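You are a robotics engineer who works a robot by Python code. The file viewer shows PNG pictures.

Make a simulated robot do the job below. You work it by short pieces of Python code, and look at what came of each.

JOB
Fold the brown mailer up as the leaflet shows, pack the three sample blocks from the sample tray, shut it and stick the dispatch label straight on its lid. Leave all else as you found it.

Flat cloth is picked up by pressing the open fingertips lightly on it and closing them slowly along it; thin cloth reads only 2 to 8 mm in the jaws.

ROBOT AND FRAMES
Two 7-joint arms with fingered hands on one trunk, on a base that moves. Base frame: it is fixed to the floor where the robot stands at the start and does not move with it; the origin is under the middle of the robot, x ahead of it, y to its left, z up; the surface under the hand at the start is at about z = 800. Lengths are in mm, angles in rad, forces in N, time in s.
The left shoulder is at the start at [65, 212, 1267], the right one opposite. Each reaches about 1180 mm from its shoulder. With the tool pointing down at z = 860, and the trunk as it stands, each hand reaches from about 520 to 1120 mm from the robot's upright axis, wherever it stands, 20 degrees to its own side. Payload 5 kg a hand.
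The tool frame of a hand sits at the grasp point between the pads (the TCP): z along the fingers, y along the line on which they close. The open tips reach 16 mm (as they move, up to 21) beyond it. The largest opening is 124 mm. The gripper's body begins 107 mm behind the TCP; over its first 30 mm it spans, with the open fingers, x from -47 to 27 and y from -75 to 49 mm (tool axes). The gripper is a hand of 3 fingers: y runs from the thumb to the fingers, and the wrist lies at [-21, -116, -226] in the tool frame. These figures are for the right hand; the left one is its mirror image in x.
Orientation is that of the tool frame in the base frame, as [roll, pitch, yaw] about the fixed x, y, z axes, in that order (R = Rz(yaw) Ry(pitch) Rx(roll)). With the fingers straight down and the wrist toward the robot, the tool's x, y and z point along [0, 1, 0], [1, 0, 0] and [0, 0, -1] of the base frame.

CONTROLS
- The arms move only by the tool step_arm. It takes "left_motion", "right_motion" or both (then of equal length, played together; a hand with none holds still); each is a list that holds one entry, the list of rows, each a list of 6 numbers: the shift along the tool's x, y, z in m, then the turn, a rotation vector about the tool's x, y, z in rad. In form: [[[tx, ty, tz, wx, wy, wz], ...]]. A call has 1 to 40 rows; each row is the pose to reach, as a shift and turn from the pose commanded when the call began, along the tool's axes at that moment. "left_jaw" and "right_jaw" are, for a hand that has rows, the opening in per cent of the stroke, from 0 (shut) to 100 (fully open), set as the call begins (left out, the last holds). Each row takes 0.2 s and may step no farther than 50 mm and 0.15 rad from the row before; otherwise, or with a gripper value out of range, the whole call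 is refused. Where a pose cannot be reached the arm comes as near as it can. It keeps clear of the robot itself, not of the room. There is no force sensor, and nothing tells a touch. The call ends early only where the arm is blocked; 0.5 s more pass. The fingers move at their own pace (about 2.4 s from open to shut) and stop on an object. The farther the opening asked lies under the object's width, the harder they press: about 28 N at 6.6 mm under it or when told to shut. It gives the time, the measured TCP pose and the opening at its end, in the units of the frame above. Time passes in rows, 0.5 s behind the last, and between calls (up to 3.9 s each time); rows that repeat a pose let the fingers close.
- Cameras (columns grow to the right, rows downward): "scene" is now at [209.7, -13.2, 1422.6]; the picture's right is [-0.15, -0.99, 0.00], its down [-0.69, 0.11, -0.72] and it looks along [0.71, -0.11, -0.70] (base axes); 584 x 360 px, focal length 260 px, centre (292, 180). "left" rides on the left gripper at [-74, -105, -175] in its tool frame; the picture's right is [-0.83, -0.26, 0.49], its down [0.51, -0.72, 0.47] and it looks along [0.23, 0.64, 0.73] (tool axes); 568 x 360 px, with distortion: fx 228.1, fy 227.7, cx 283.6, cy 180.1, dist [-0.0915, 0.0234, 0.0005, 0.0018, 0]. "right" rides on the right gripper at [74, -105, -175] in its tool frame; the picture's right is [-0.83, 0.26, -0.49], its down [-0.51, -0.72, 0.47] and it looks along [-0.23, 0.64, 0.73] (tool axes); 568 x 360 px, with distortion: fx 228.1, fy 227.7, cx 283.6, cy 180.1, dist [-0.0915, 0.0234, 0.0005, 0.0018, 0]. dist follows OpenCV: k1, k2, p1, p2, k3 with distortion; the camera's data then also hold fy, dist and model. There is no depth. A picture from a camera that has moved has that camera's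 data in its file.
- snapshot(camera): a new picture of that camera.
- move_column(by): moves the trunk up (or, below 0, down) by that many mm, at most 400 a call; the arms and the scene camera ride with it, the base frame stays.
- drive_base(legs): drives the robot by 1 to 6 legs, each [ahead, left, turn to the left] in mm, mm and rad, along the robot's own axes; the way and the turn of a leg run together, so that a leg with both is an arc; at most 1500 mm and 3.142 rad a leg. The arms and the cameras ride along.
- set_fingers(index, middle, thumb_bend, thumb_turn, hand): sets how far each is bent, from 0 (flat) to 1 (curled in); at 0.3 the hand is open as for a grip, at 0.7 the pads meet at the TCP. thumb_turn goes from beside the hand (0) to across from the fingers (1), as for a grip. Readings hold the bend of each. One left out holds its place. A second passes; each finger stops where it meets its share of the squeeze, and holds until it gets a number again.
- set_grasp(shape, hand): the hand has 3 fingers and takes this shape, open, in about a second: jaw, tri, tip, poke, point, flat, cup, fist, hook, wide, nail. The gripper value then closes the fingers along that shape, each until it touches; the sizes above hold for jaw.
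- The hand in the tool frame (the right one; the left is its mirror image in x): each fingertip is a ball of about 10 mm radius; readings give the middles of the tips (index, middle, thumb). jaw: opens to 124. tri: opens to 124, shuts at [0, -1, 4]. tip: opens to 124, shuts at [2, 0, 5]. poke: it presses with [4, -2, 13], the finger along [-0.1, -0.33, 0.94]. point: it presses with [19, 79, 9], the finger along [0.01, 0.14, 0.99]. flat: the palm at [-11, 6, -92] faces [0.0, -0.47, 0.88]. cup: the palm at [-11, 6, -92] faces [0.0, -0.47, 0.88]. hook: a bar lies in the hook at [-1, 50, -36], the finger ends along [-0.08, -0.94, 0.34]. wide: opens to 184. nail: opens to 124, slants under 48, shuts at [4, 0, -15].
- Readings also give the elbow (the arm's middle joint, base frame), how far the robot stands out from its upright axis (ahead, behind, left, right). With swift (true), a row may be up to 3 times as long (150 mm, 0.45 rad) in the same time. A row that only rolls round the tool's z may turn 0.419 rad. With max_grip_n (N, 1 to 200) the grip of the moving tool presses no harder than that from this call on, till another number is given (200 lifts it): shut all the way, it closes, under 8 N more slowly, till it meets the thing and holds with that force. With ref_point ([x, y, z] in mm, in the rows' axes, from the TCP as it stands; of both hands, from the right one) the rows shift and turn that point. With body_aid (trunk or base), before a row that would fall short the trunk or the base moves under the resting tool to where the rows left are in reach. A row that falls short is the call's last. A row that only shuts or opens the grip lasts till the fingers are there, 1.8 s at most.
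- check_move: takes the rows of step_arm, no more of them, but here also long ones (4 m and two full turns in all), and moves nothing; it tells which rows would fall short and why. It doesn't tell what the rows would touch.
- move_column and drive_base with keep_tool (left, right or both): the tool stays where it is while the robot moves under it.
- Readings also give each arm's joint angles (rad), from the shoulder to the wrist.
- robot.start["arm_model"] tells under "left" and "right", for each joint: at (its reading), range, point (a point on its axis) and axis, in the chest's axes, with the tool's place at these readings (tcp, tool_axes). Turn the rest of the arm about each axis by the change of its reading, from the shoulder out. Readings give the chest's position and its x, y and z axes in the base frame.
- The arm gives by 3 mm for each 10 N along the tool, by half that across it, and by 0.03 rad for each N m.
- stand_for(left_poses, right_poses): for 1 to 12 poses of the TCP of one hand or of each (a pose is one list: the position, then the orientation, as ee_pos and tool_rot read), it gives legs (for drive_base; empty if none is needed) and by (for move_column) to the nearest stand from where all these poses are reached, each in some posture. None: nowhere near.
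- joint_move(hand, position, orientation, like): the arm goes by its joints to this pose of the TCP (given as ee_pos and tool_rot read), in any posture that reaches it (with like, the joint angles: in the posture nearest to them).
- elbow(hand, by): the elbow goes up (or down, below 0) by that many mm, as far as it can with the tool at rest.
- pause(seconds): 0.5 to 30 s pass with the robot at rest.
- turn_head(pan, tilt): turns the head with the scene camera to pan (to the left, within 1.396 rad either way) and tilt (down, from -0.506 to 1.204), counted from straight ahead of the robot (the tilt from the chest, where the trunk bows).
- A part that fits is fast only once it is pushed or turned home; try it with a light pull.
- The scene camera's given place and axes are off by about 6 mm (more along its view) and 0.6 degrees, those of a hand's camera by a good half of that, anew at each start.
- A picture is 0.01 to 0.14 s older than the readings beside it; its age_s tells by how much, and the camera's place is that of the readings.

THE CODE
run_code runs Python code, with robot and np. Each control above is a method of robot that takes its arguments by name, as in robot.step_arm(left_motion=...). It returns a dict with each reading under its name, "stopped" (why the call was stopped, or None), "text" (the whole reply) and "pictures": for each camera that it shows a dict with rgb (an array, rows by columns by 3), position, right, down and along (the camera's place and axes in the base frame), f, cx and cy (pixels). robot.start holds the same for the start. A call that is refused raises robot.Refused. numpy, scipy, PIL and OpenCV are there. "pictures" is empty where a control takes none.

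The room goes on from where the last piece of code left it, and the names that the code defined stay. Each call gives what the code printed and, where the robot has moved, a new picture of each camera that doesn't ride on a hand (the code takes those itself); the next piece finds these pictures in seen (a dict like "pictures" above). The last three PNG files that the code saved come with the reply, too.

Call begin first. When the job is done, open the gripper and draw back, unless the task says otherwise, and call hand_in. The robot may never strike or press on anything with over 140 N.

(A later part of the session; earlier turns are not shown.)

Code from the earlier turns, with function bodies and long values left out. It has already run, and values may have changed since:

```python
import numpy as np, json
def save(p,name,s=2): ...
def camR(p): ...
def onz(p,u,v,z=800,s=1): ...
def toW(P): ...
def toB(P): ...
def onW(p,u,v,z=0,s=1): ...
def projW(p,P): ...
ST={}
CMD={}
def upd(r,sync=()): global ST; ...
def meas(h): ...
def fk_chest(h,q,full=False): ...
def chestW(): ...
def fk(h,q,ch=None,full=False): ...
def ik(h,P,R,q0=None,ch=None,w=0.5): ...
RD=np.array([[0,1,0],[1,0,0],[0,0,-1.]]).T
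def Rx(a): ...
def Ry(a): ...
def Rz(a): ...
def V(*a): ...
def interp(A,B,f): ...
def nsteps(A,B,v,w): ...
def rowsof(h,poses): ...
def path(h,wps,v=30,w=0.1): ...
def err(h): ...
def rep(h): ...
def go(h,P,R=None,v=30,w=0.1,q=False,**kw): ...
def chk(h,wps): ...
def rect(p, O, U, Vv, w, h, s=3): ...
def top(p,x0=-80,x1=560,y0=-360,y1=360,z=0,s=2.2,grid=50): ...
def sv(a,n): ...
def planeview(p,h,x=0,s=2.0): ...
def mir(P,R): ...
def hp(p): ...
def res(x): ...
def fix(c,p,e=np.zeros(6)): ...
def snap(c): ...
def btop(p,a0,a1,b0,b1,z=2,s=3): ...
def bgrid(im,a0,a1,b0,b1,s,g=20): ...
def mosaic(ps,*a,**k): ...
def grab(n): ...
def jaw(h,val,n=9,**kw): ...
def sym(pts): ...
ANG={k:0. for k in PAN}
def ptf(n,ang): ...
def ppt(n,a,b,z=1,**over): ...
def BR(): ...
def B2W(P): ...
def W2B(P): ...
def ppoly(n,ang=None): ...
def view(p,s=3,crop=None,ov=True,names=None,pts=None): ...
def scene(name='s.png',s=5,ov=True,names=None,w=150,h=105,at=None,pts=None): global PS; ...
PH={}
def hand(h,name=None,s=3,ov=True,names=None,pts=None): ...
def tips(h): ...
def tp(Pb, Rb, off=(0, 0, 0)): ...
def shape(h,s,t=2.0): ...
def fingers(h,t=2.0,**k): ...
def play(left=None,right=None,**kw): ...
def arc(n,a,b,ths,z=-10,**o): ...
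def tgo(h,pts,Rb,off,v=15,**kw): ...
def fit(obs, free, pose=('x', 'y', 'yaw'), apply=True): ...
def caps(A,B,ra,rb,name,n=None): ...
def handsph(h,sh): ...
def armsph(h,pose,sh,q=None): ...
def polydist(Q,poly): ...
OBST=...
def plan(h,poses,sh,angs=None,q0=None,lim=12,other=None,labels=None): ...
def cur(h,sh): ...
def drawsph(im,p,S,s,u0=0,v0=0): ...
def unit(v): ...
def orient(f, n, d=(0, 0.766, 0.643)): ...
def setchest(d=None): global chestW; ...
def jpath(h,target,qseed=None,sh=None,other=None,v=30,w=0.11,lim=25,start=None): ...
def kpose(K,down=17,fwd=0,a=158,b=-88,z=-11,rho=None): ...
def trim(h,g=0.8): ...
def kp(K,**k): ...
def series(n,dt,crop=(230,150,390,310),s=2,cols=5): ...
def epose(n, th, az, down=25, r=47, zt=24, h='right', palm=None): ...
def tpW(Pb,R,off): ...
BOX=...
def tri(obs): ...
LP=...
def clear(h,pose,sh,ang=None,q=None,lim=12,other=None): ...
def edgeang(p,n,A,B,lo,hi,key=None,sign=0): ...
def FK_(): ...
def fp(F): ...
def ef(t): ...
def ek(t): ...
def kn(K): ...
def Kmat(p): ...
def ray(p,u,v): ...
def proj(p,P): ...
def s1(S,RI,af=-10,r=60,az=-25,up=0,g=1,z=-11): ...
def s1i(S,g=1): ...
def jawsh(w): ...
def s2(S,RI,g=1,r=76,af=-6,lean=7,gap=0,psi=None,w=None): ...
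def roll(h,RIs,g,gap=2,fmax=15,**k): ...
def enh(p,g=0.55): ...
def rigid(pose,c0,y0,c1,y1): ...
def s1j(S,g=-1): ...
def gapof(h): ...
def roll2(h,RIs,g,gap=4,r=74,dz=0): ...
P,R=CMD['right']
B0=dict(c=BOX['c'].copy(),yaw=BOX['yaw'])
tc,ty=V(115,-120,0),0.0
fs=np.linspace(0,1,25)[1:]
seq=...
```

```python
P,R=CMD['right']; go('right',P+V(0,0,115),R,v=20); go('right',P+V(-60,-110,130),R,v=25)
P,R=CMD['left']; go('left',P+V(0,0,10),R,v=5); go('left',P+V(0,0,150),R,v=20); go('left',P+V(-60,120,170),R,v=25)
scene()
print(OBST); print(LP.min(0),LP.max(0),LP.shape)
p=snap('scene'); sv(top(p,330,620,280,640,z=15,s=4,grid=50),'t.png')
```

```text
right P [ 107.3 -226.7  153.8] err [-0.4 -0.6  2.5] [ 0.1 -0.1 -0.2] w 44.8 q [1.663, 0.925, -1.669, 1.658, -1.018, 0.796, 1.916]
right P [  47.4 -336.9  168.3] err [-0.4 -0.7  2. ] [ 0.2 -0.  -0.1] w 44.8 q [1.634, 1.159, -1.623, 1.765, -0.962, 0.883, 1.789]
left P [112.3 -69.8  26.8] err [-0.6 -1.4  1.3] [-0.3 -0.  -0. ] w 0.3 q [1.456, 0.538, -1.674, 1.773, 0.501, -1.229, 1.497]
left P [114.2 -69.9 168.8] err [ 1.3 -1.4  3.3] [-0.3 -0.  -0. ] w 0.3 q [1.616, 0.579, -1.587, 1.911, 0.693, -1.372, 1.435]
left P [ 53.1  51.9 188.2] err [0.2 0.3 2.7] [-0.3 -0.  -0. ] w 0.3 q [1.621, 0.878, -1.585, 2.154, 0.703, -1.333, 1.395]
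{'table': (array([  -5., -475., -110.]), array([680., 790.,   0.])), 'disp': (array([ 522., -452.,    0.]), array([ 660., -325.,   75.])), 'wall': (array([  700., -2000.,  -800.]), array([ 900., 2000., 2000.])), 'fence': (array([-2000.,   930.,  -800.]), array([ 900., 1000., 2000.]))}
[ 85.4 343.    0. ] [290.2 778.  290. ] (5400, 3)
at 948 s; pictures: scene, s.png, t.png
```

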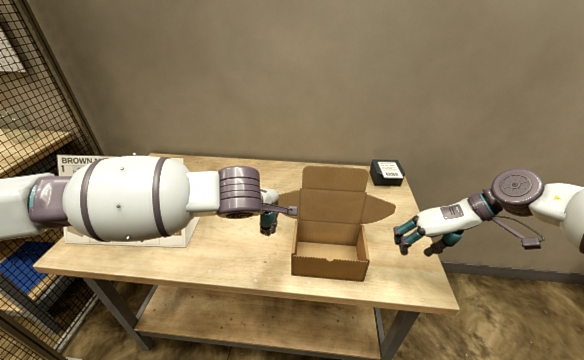

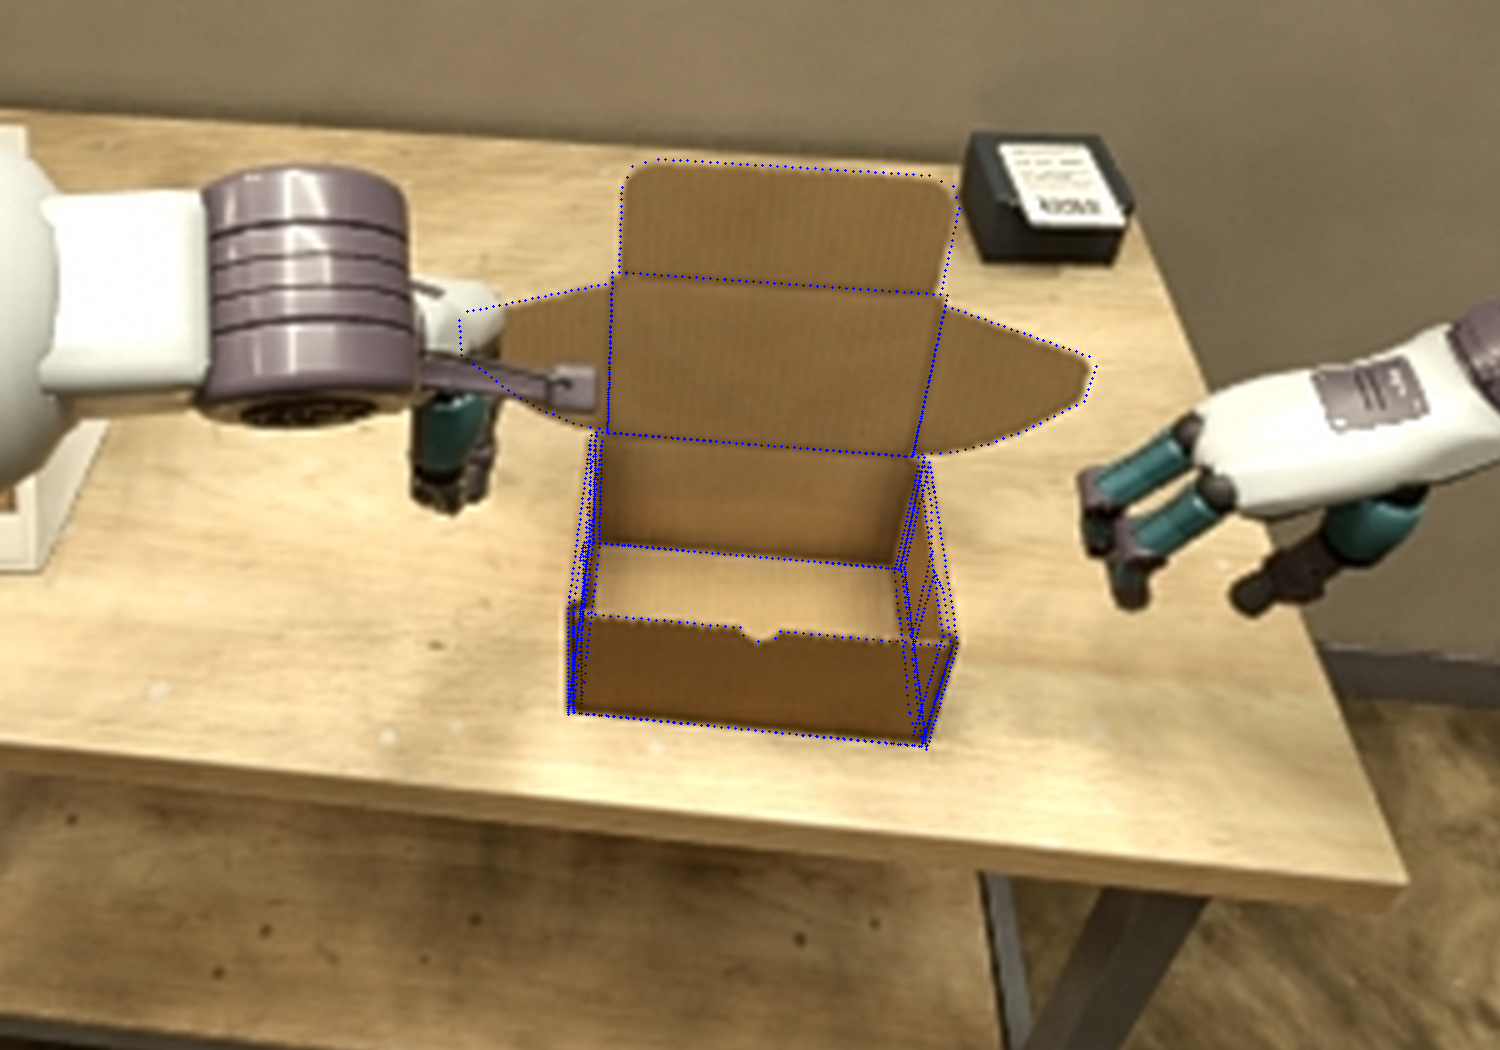

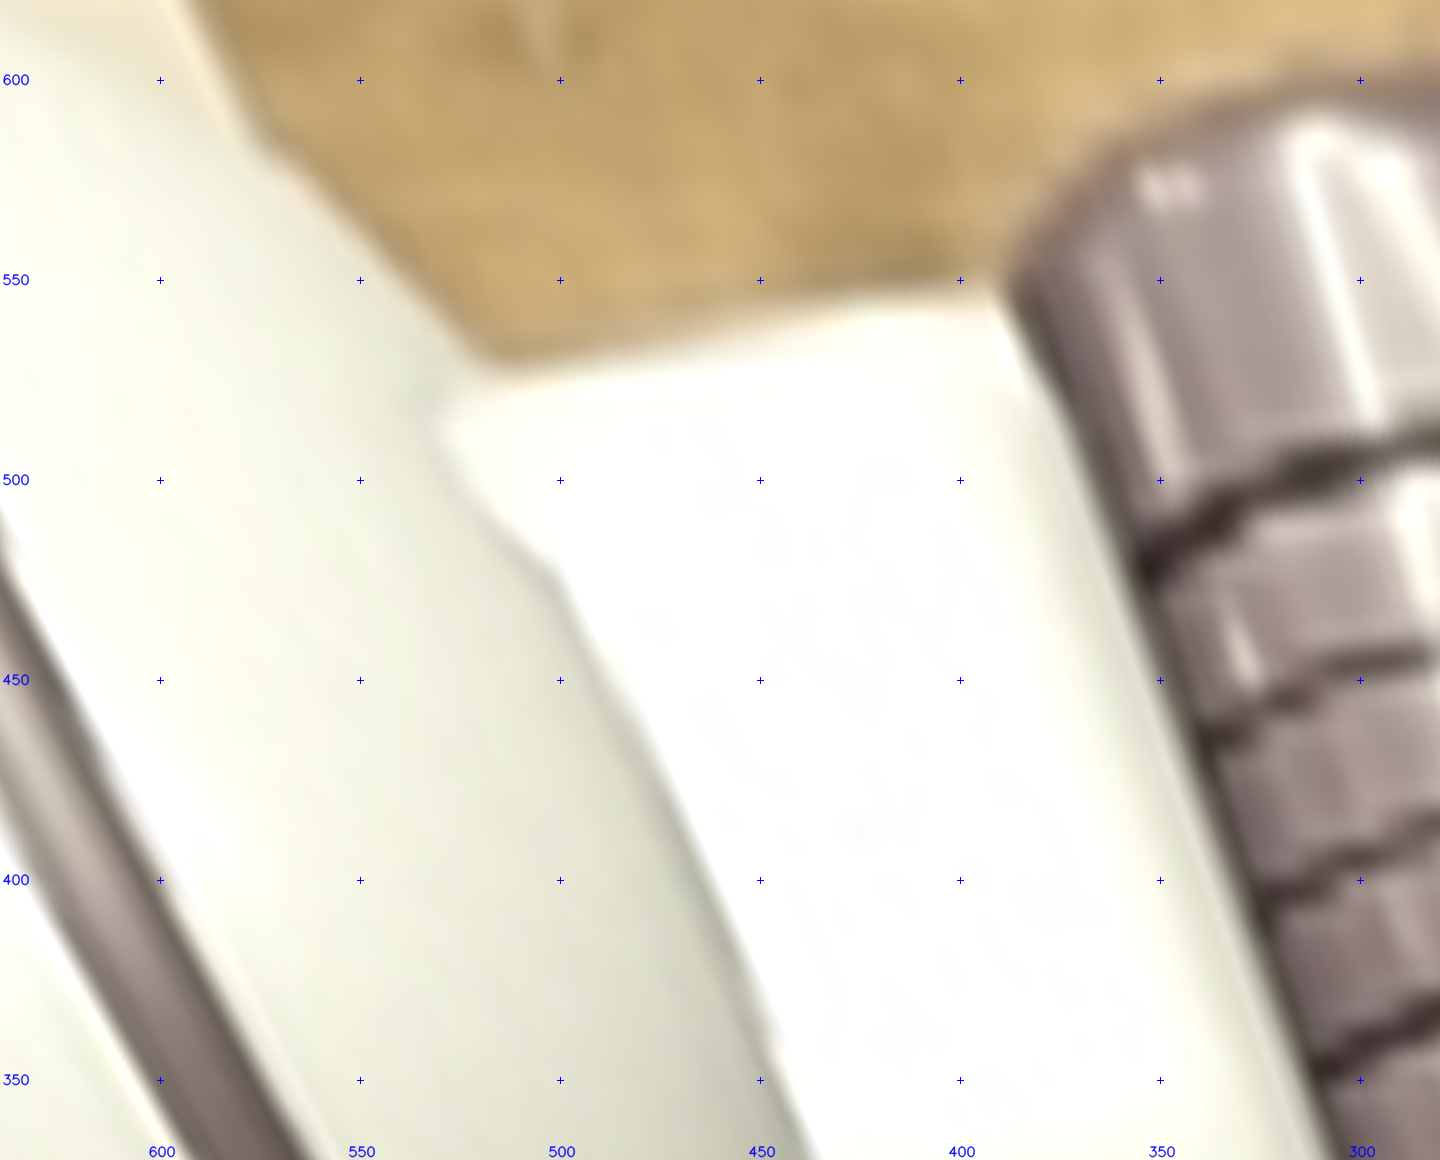

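```python
wps=[(V(60,130,290),Rz(10)@RD),(V(200,190,310),Rz(25)@RD),(V(340,280,300),Rz(35)@RD)]
sq=path('left',wps,v=25)
plan('left',sq[::3]+[sq[-1]],'shut',lim=40); chk('left',sq)
```

```text
0 e0 [ 1.6  0.9 -1.6  2.2  0.7 -1.4  1.4] el [-226.  492.  464.] 
1 e0 [ 1.7  1.  -1.5  2.2  0.8 -1.4  1.4] el [-246.  514.  490.] 
2 e0 [ 1.8  1.  -1.5  2.1  0.9 -1.5  1.4] el [-254.  522.  508.] 
3 e0 [ 1.8  0.9 -1.5  2.   0.9 -1.5  1.4] el [-236.  507.  511.] 
4 e0 [ 1.8  0.9 -1.5  1.8  0.9 -1.5  1.4] el [-213.  487.  514.] 
5 e0 [ 1.8  0.8 -1.5  1.6  0.9 -1.4  1.3] el [-195.  469.  513.] 
6 e0 [ 1.8  0.8 -1.5  1.4  0.9 -1.4  1.2] el [-172.  442.  512.] 
7 e0 [ 1.8  0.7 -1.5  1.3  0.9 -1.4  1.2] el [-163.  431.  512.] 
every row is in reach
left fingertips at the last pose, as now bent (base frame): [[1349.0, 40.0, 1097.0], [1362.0, 60.0, 1098.0], [1350.0, 54.0, 1100.0]]
at 948 s; pictures: scene
```

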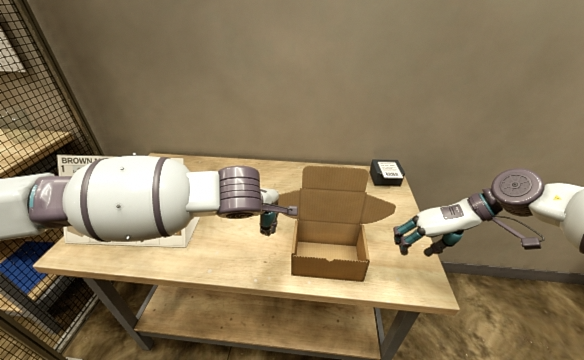

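```python
play(left=sq); rep('left'); hand('left',ov=False); PT1=PH['left']
go('left',V(420,300,230),Rz(45)@RD,v=20) if not clear('left',(V(420,300,230),Rz(45)@RD),'shut',q=ik('left',V(420,300,230),Rz(45)@RD,q0=np.array(ST['left_joint angles']))[0],lim=30) else print('skip')
hand('left','l2.png',ov=False); PT2=PH['left']
sv(top(PT2,370,580,360,640,z=20,s=5,grid=50),'t.png')
```

```text
left P [342.6 278.7 300.1] err [ 2.6 -1.3  0.1] [-0.1  0.1 -0. ] w 0.3 q [1.784, 0.717, -1.473, 1.267, 0.909, -1.351, 1.211]
left P [420.6 298.8 229.4] err [ 0.6 -1.2 -0.6] [-0.1  0.2 -0.1] w 0.3 q [1.735, 0.483, -1.489, 0.796, 0.881, -1.246, 1.208]
at 955 s; pictures: scene, left.png, l2.png, t.png
```

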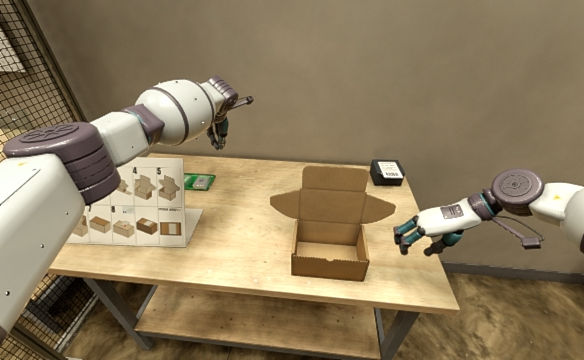

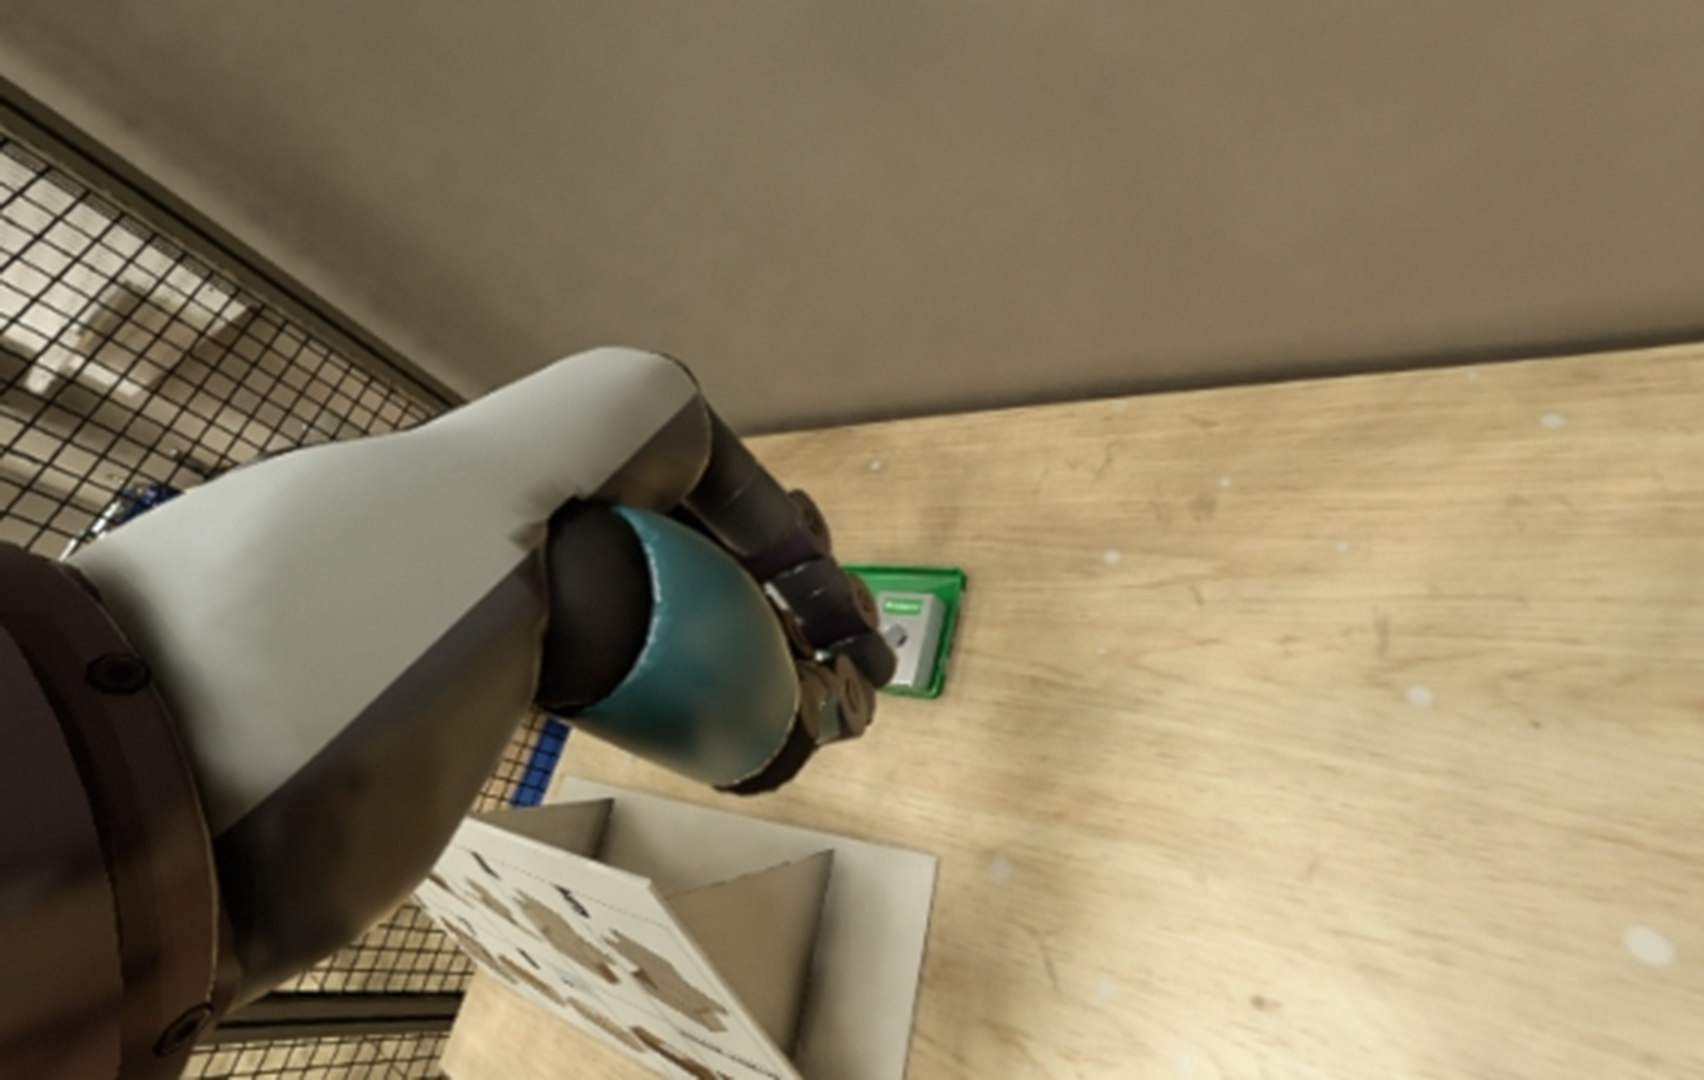

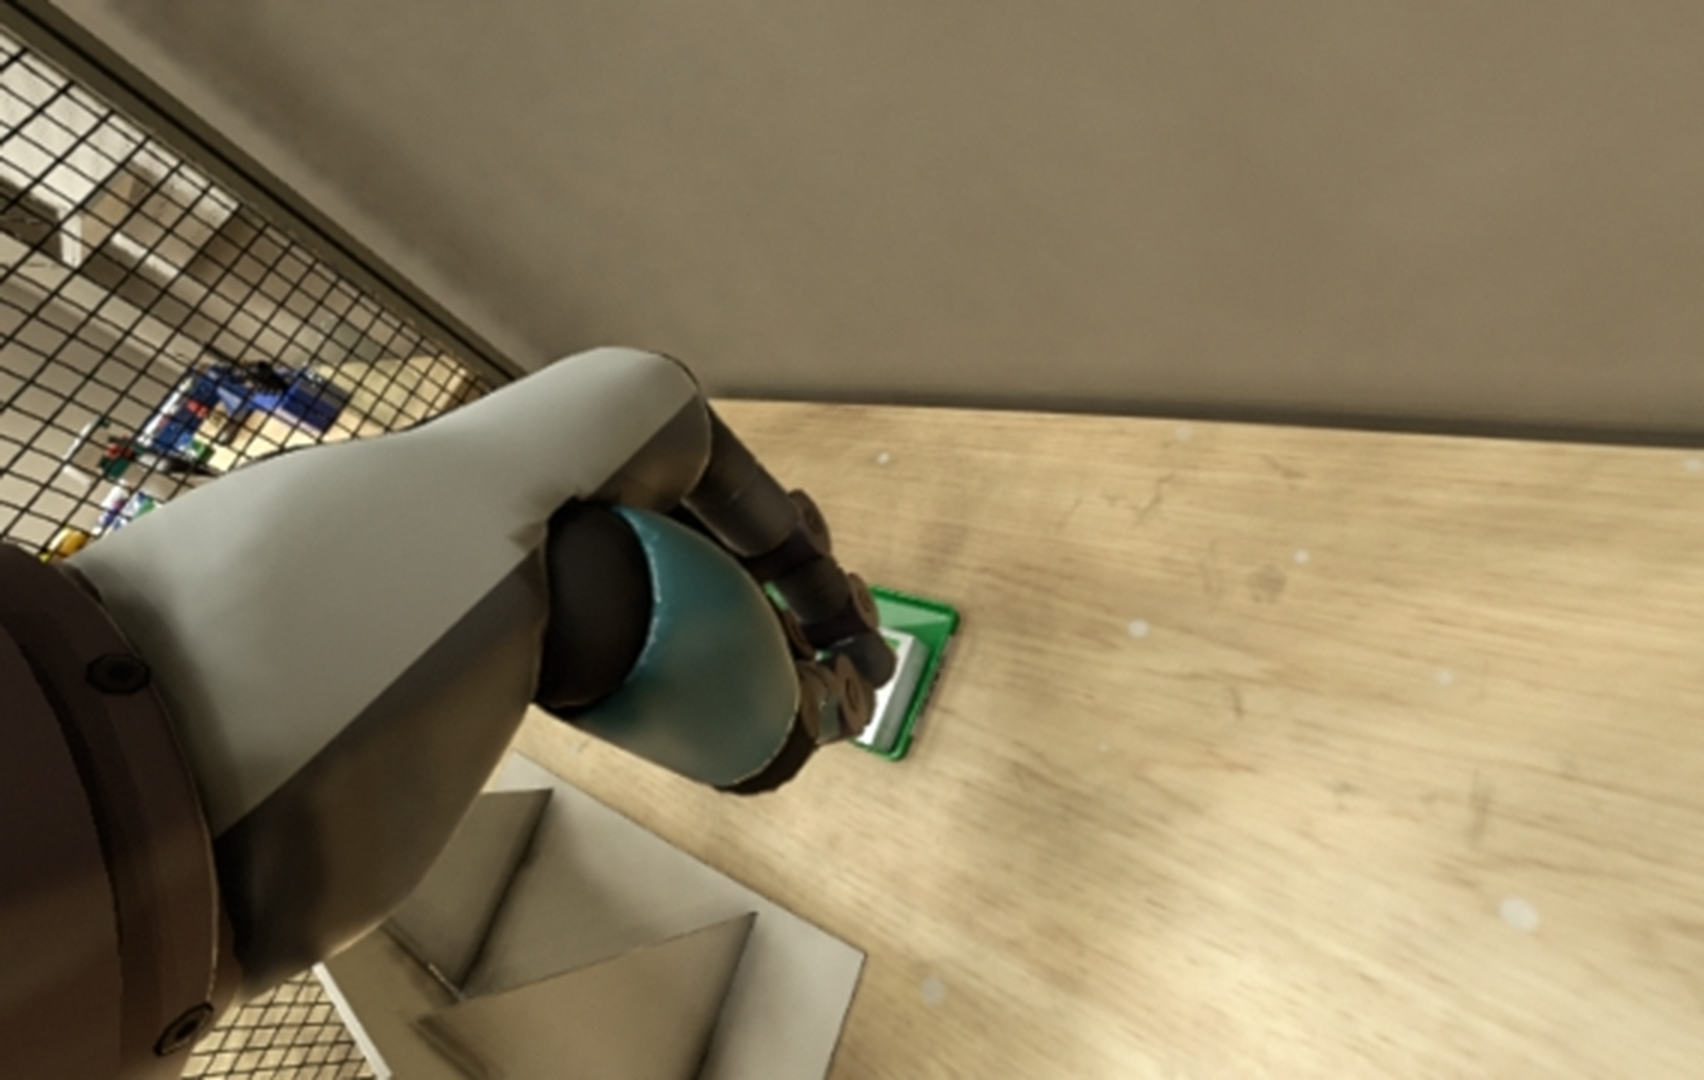

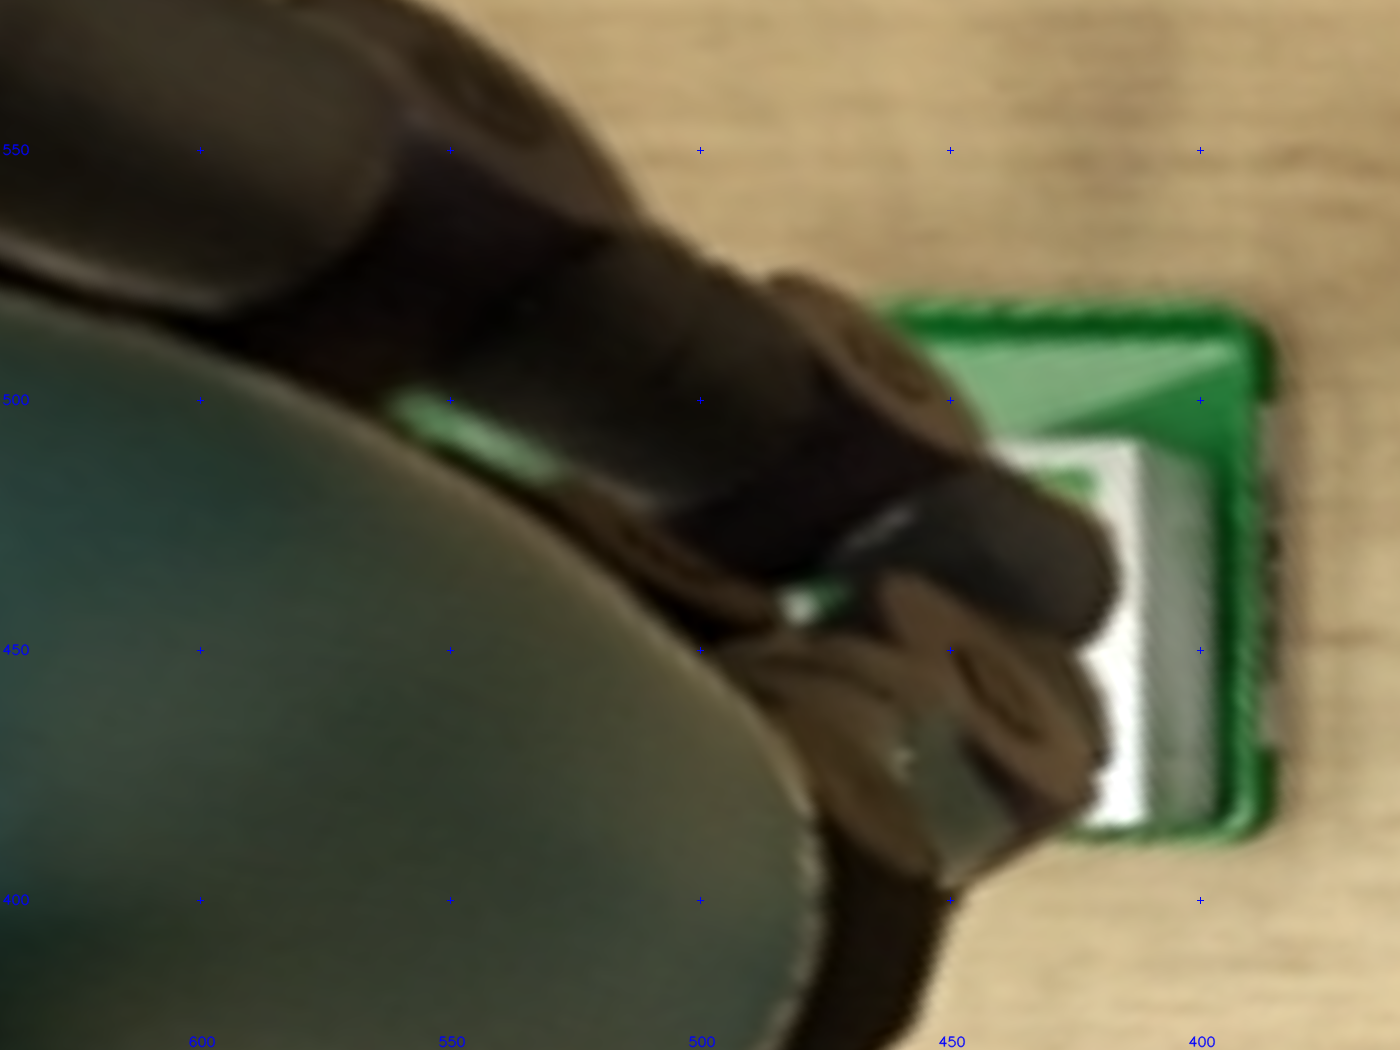

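```python
wps=[(V(380,320,260),Rz(65)@RD),(V(370,370,340),Rz(85)@RD)]
sq=path('left',wps,v=20)
plan('left',sq[::2]+[sq[-1]],'shut',lim=40); chk('left',sq)
wps=[(V(400,290,240),Rz(80)@RD)]
sq=path('left',wps,v=20)
plan('left',sq[::2]+[sq[-1]],'shut',lim=40); chk('left',sq)
```

```text
0 e0 [ 1.7  0.5 -1.5  0.8  0.9 -1.3  1.3] el [-109.  341.  488.] 
1 e0 [ 1.8  0.5 -1.5  0.9  0.8 -1.4  1.5] el [-112.  348.  495.] 
2 e0 [ 1.8  0.5 -1.5  0.9  0.8 -1.6  1.6] el [-111.  348.  506.] 
3 e0 [ 1.8  0.5 -1.5  0.8  0.9 -1.6  1.6] el [-105.  338.  522.] 
4 e0 [ 1.9  0.5 -1.5  0.7  0.9 -1.7  1.6] el [-99. 323. 540.] 
5 e0 [ 1.9  0.5 -1.5  0.7  0.9 -1.7  1.6] el [-99. 323. 540.] 
every row is in reach
left fingertips at the last pose, as now bent (base frame): [[1452.0, 31.0, 1136.0], [1445.0, 54.0, 1137.0], [1443.0, 41.0, 1139.0]]
0 e0 [ 1.7  0.5 -1.5  0.8  0.9 -1.3  1.3] el [-103.  328.  485.] 
1 e0 [ 1.7  0.4 -1.5  0.8  0.8 -1.4  1.4] el [-95. 308. 487.] 
2 e0 [ 1.8  0.4 -1.5  0.7  0.8 -1.5  1.6] el [-87. 284. 490.] 
3 e0 [ 1.8  0.3 -1.5  0.6  0.8 -1.6  1.7] el [-77. 253. 492.] 
4 e0 [ 1.8  0.3 -1.5  0.6  0.8 -1.6  1.7] el [-77. 253. 492.] 
every row is in reach
left fingertips at the last pose, as now bent (base frame): [[1378.0, -15.0, 1037.0], [1374.0, 9.0, 1038.0], [1370.0, -4.0, 1040.0]]
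at 955 s; pictures: scene
```

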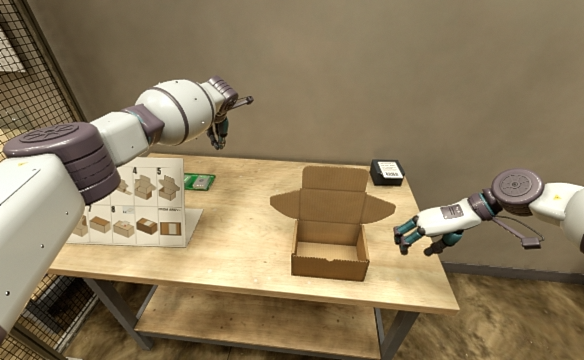

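```python
play(left=sq); rep('left'); hand('left',ov=False); PT3=PH['left']
sv(top(PT3,380,550,360,640,z=24,s=5,grid=20),'t.png')
ps=(V(395,270,130),Rz(80)@RD); plan('left',[ps],'shut',lim=40)
```

```text
left P [400.9 290.1 241. ] err [0.9 0.1 1. ] [ 0.  -0.1  0.1] w 0.3 q [1.758, 0.297, -1.492, 0.534, 0.836, -1.562, 1.649]
0 e0 [ 1.6  0.2 -1.5  0.4  0.8 -1.4  1.7] el [-79. 205. 439.]
at 957 s; pictures: scene, left.png, t.png
```

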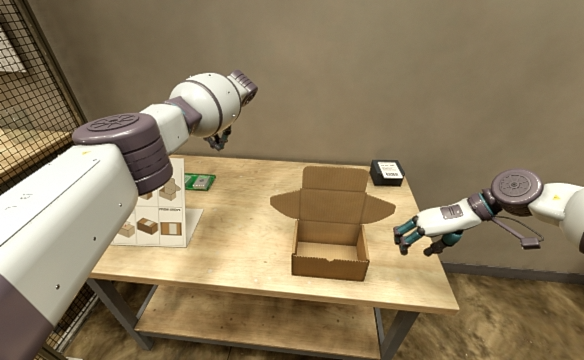

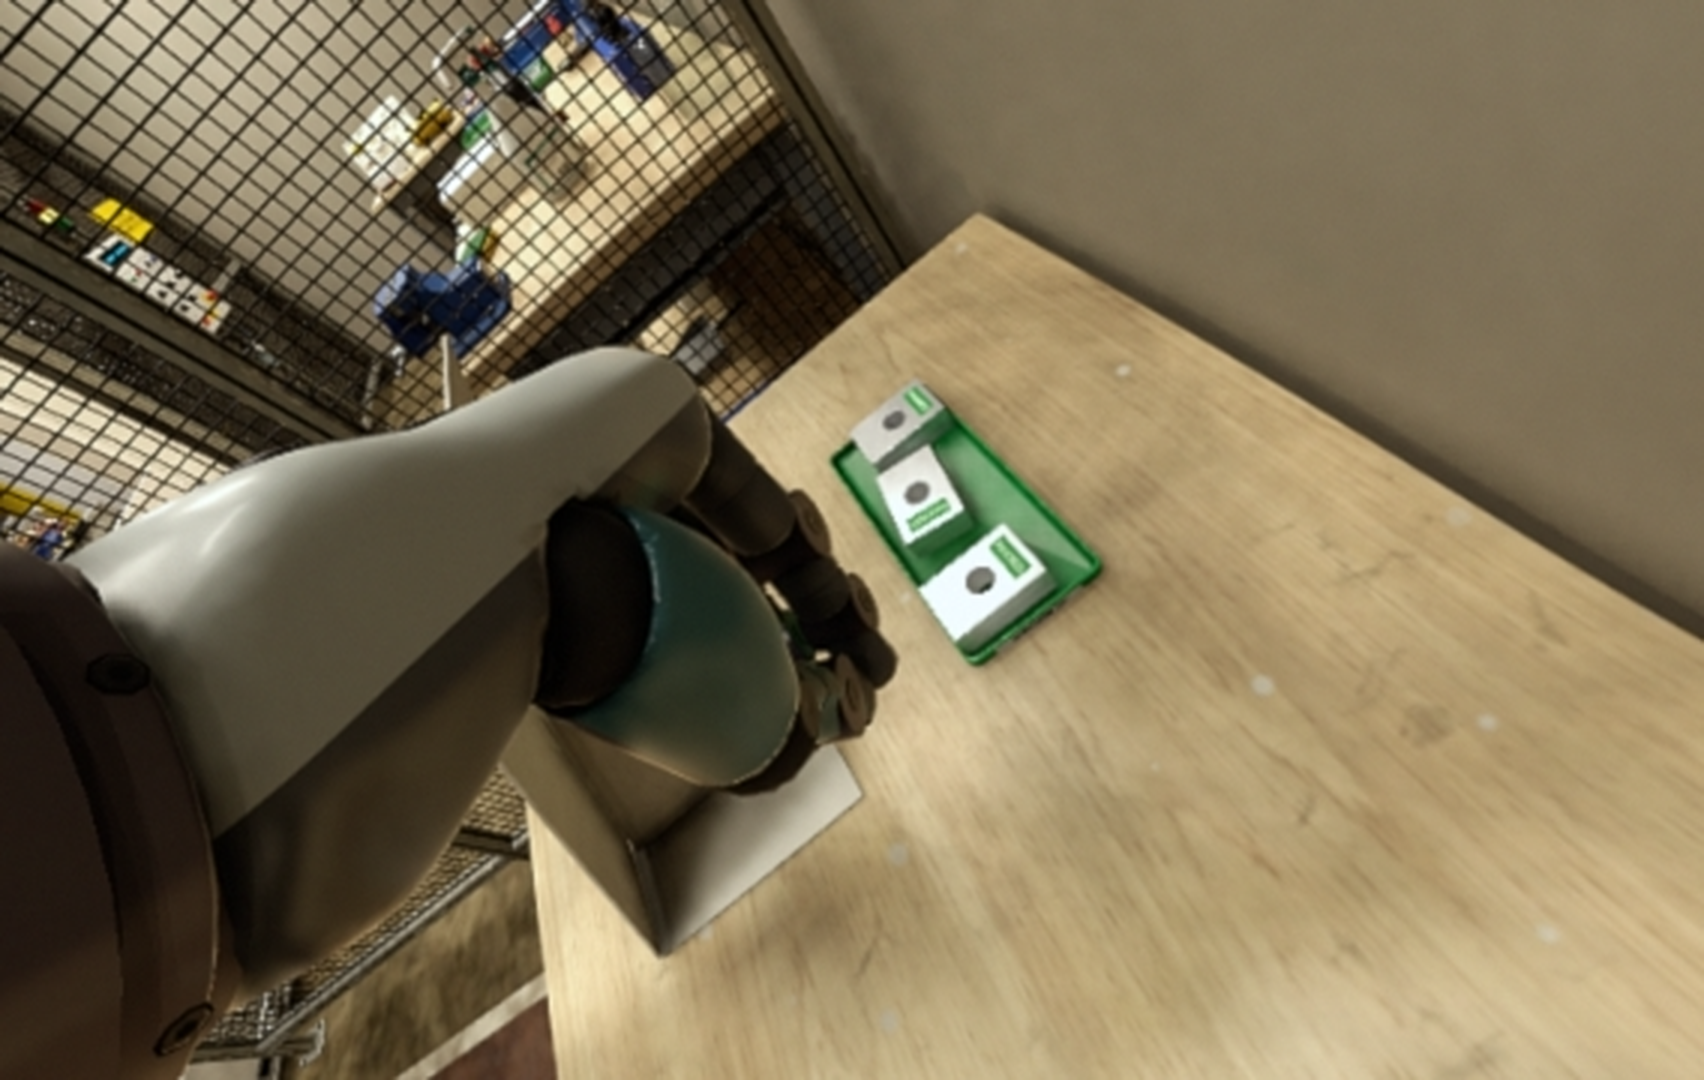

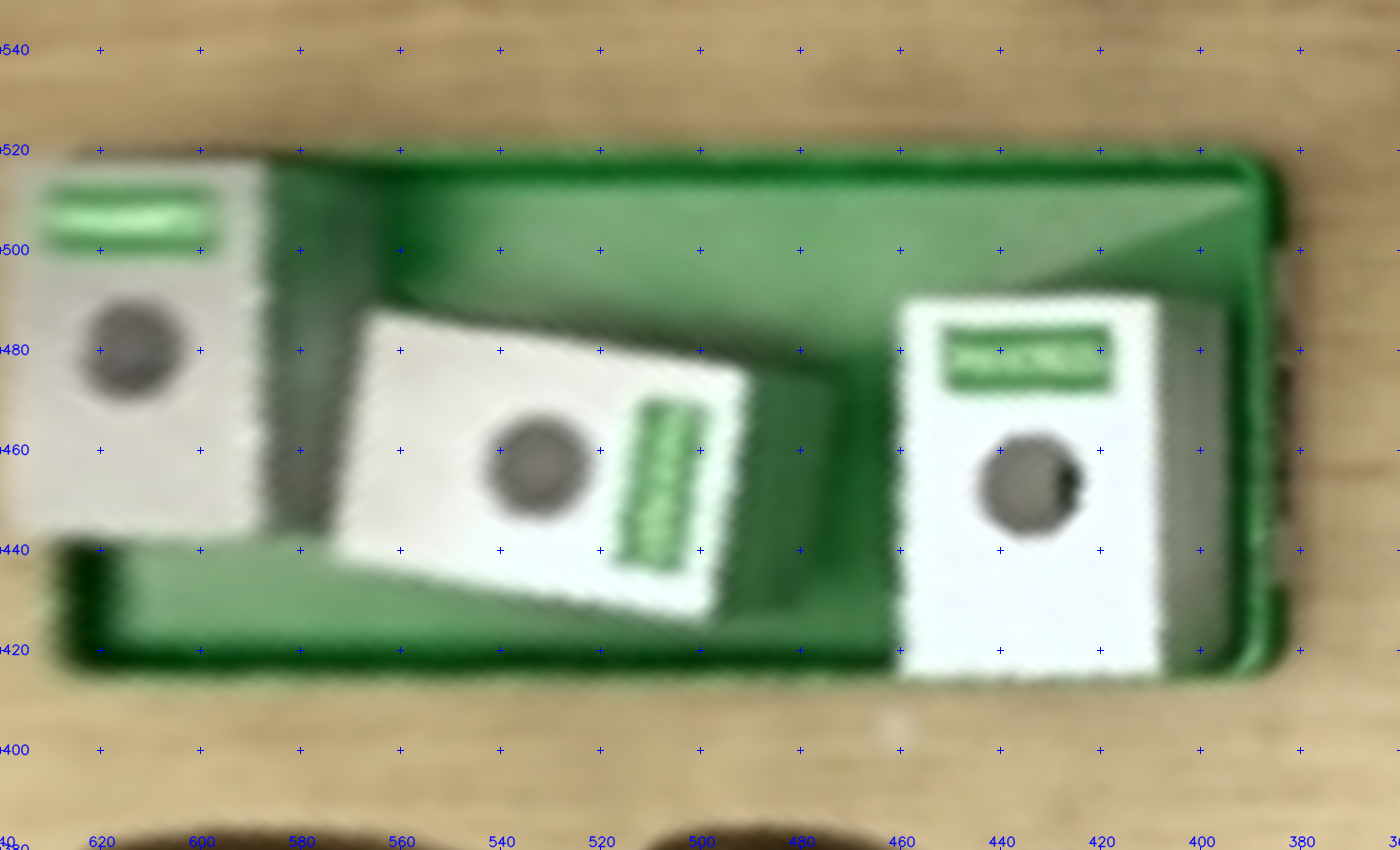

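```python
go('left',*ps,v=20); hand('left',ov=False); PT4=PH['left']
sv(view(PT4,8,(250,80,450,220),ov=False),'z.png')
sv(top(PT4,380,550,360,680,z=24,s=4.5,grid=20),'t.png')
```

```text
left P [398.3 267.5 129.8] err [ 3.3 -2.5 -0.2] [ 0. -0. -0.] w 0.3 q [1.639, 0.185, -1.466, 0.354, 0.782, -1.424, 1.67]
at 959 s; pictures: scene, left.png, z.png, t.png
```

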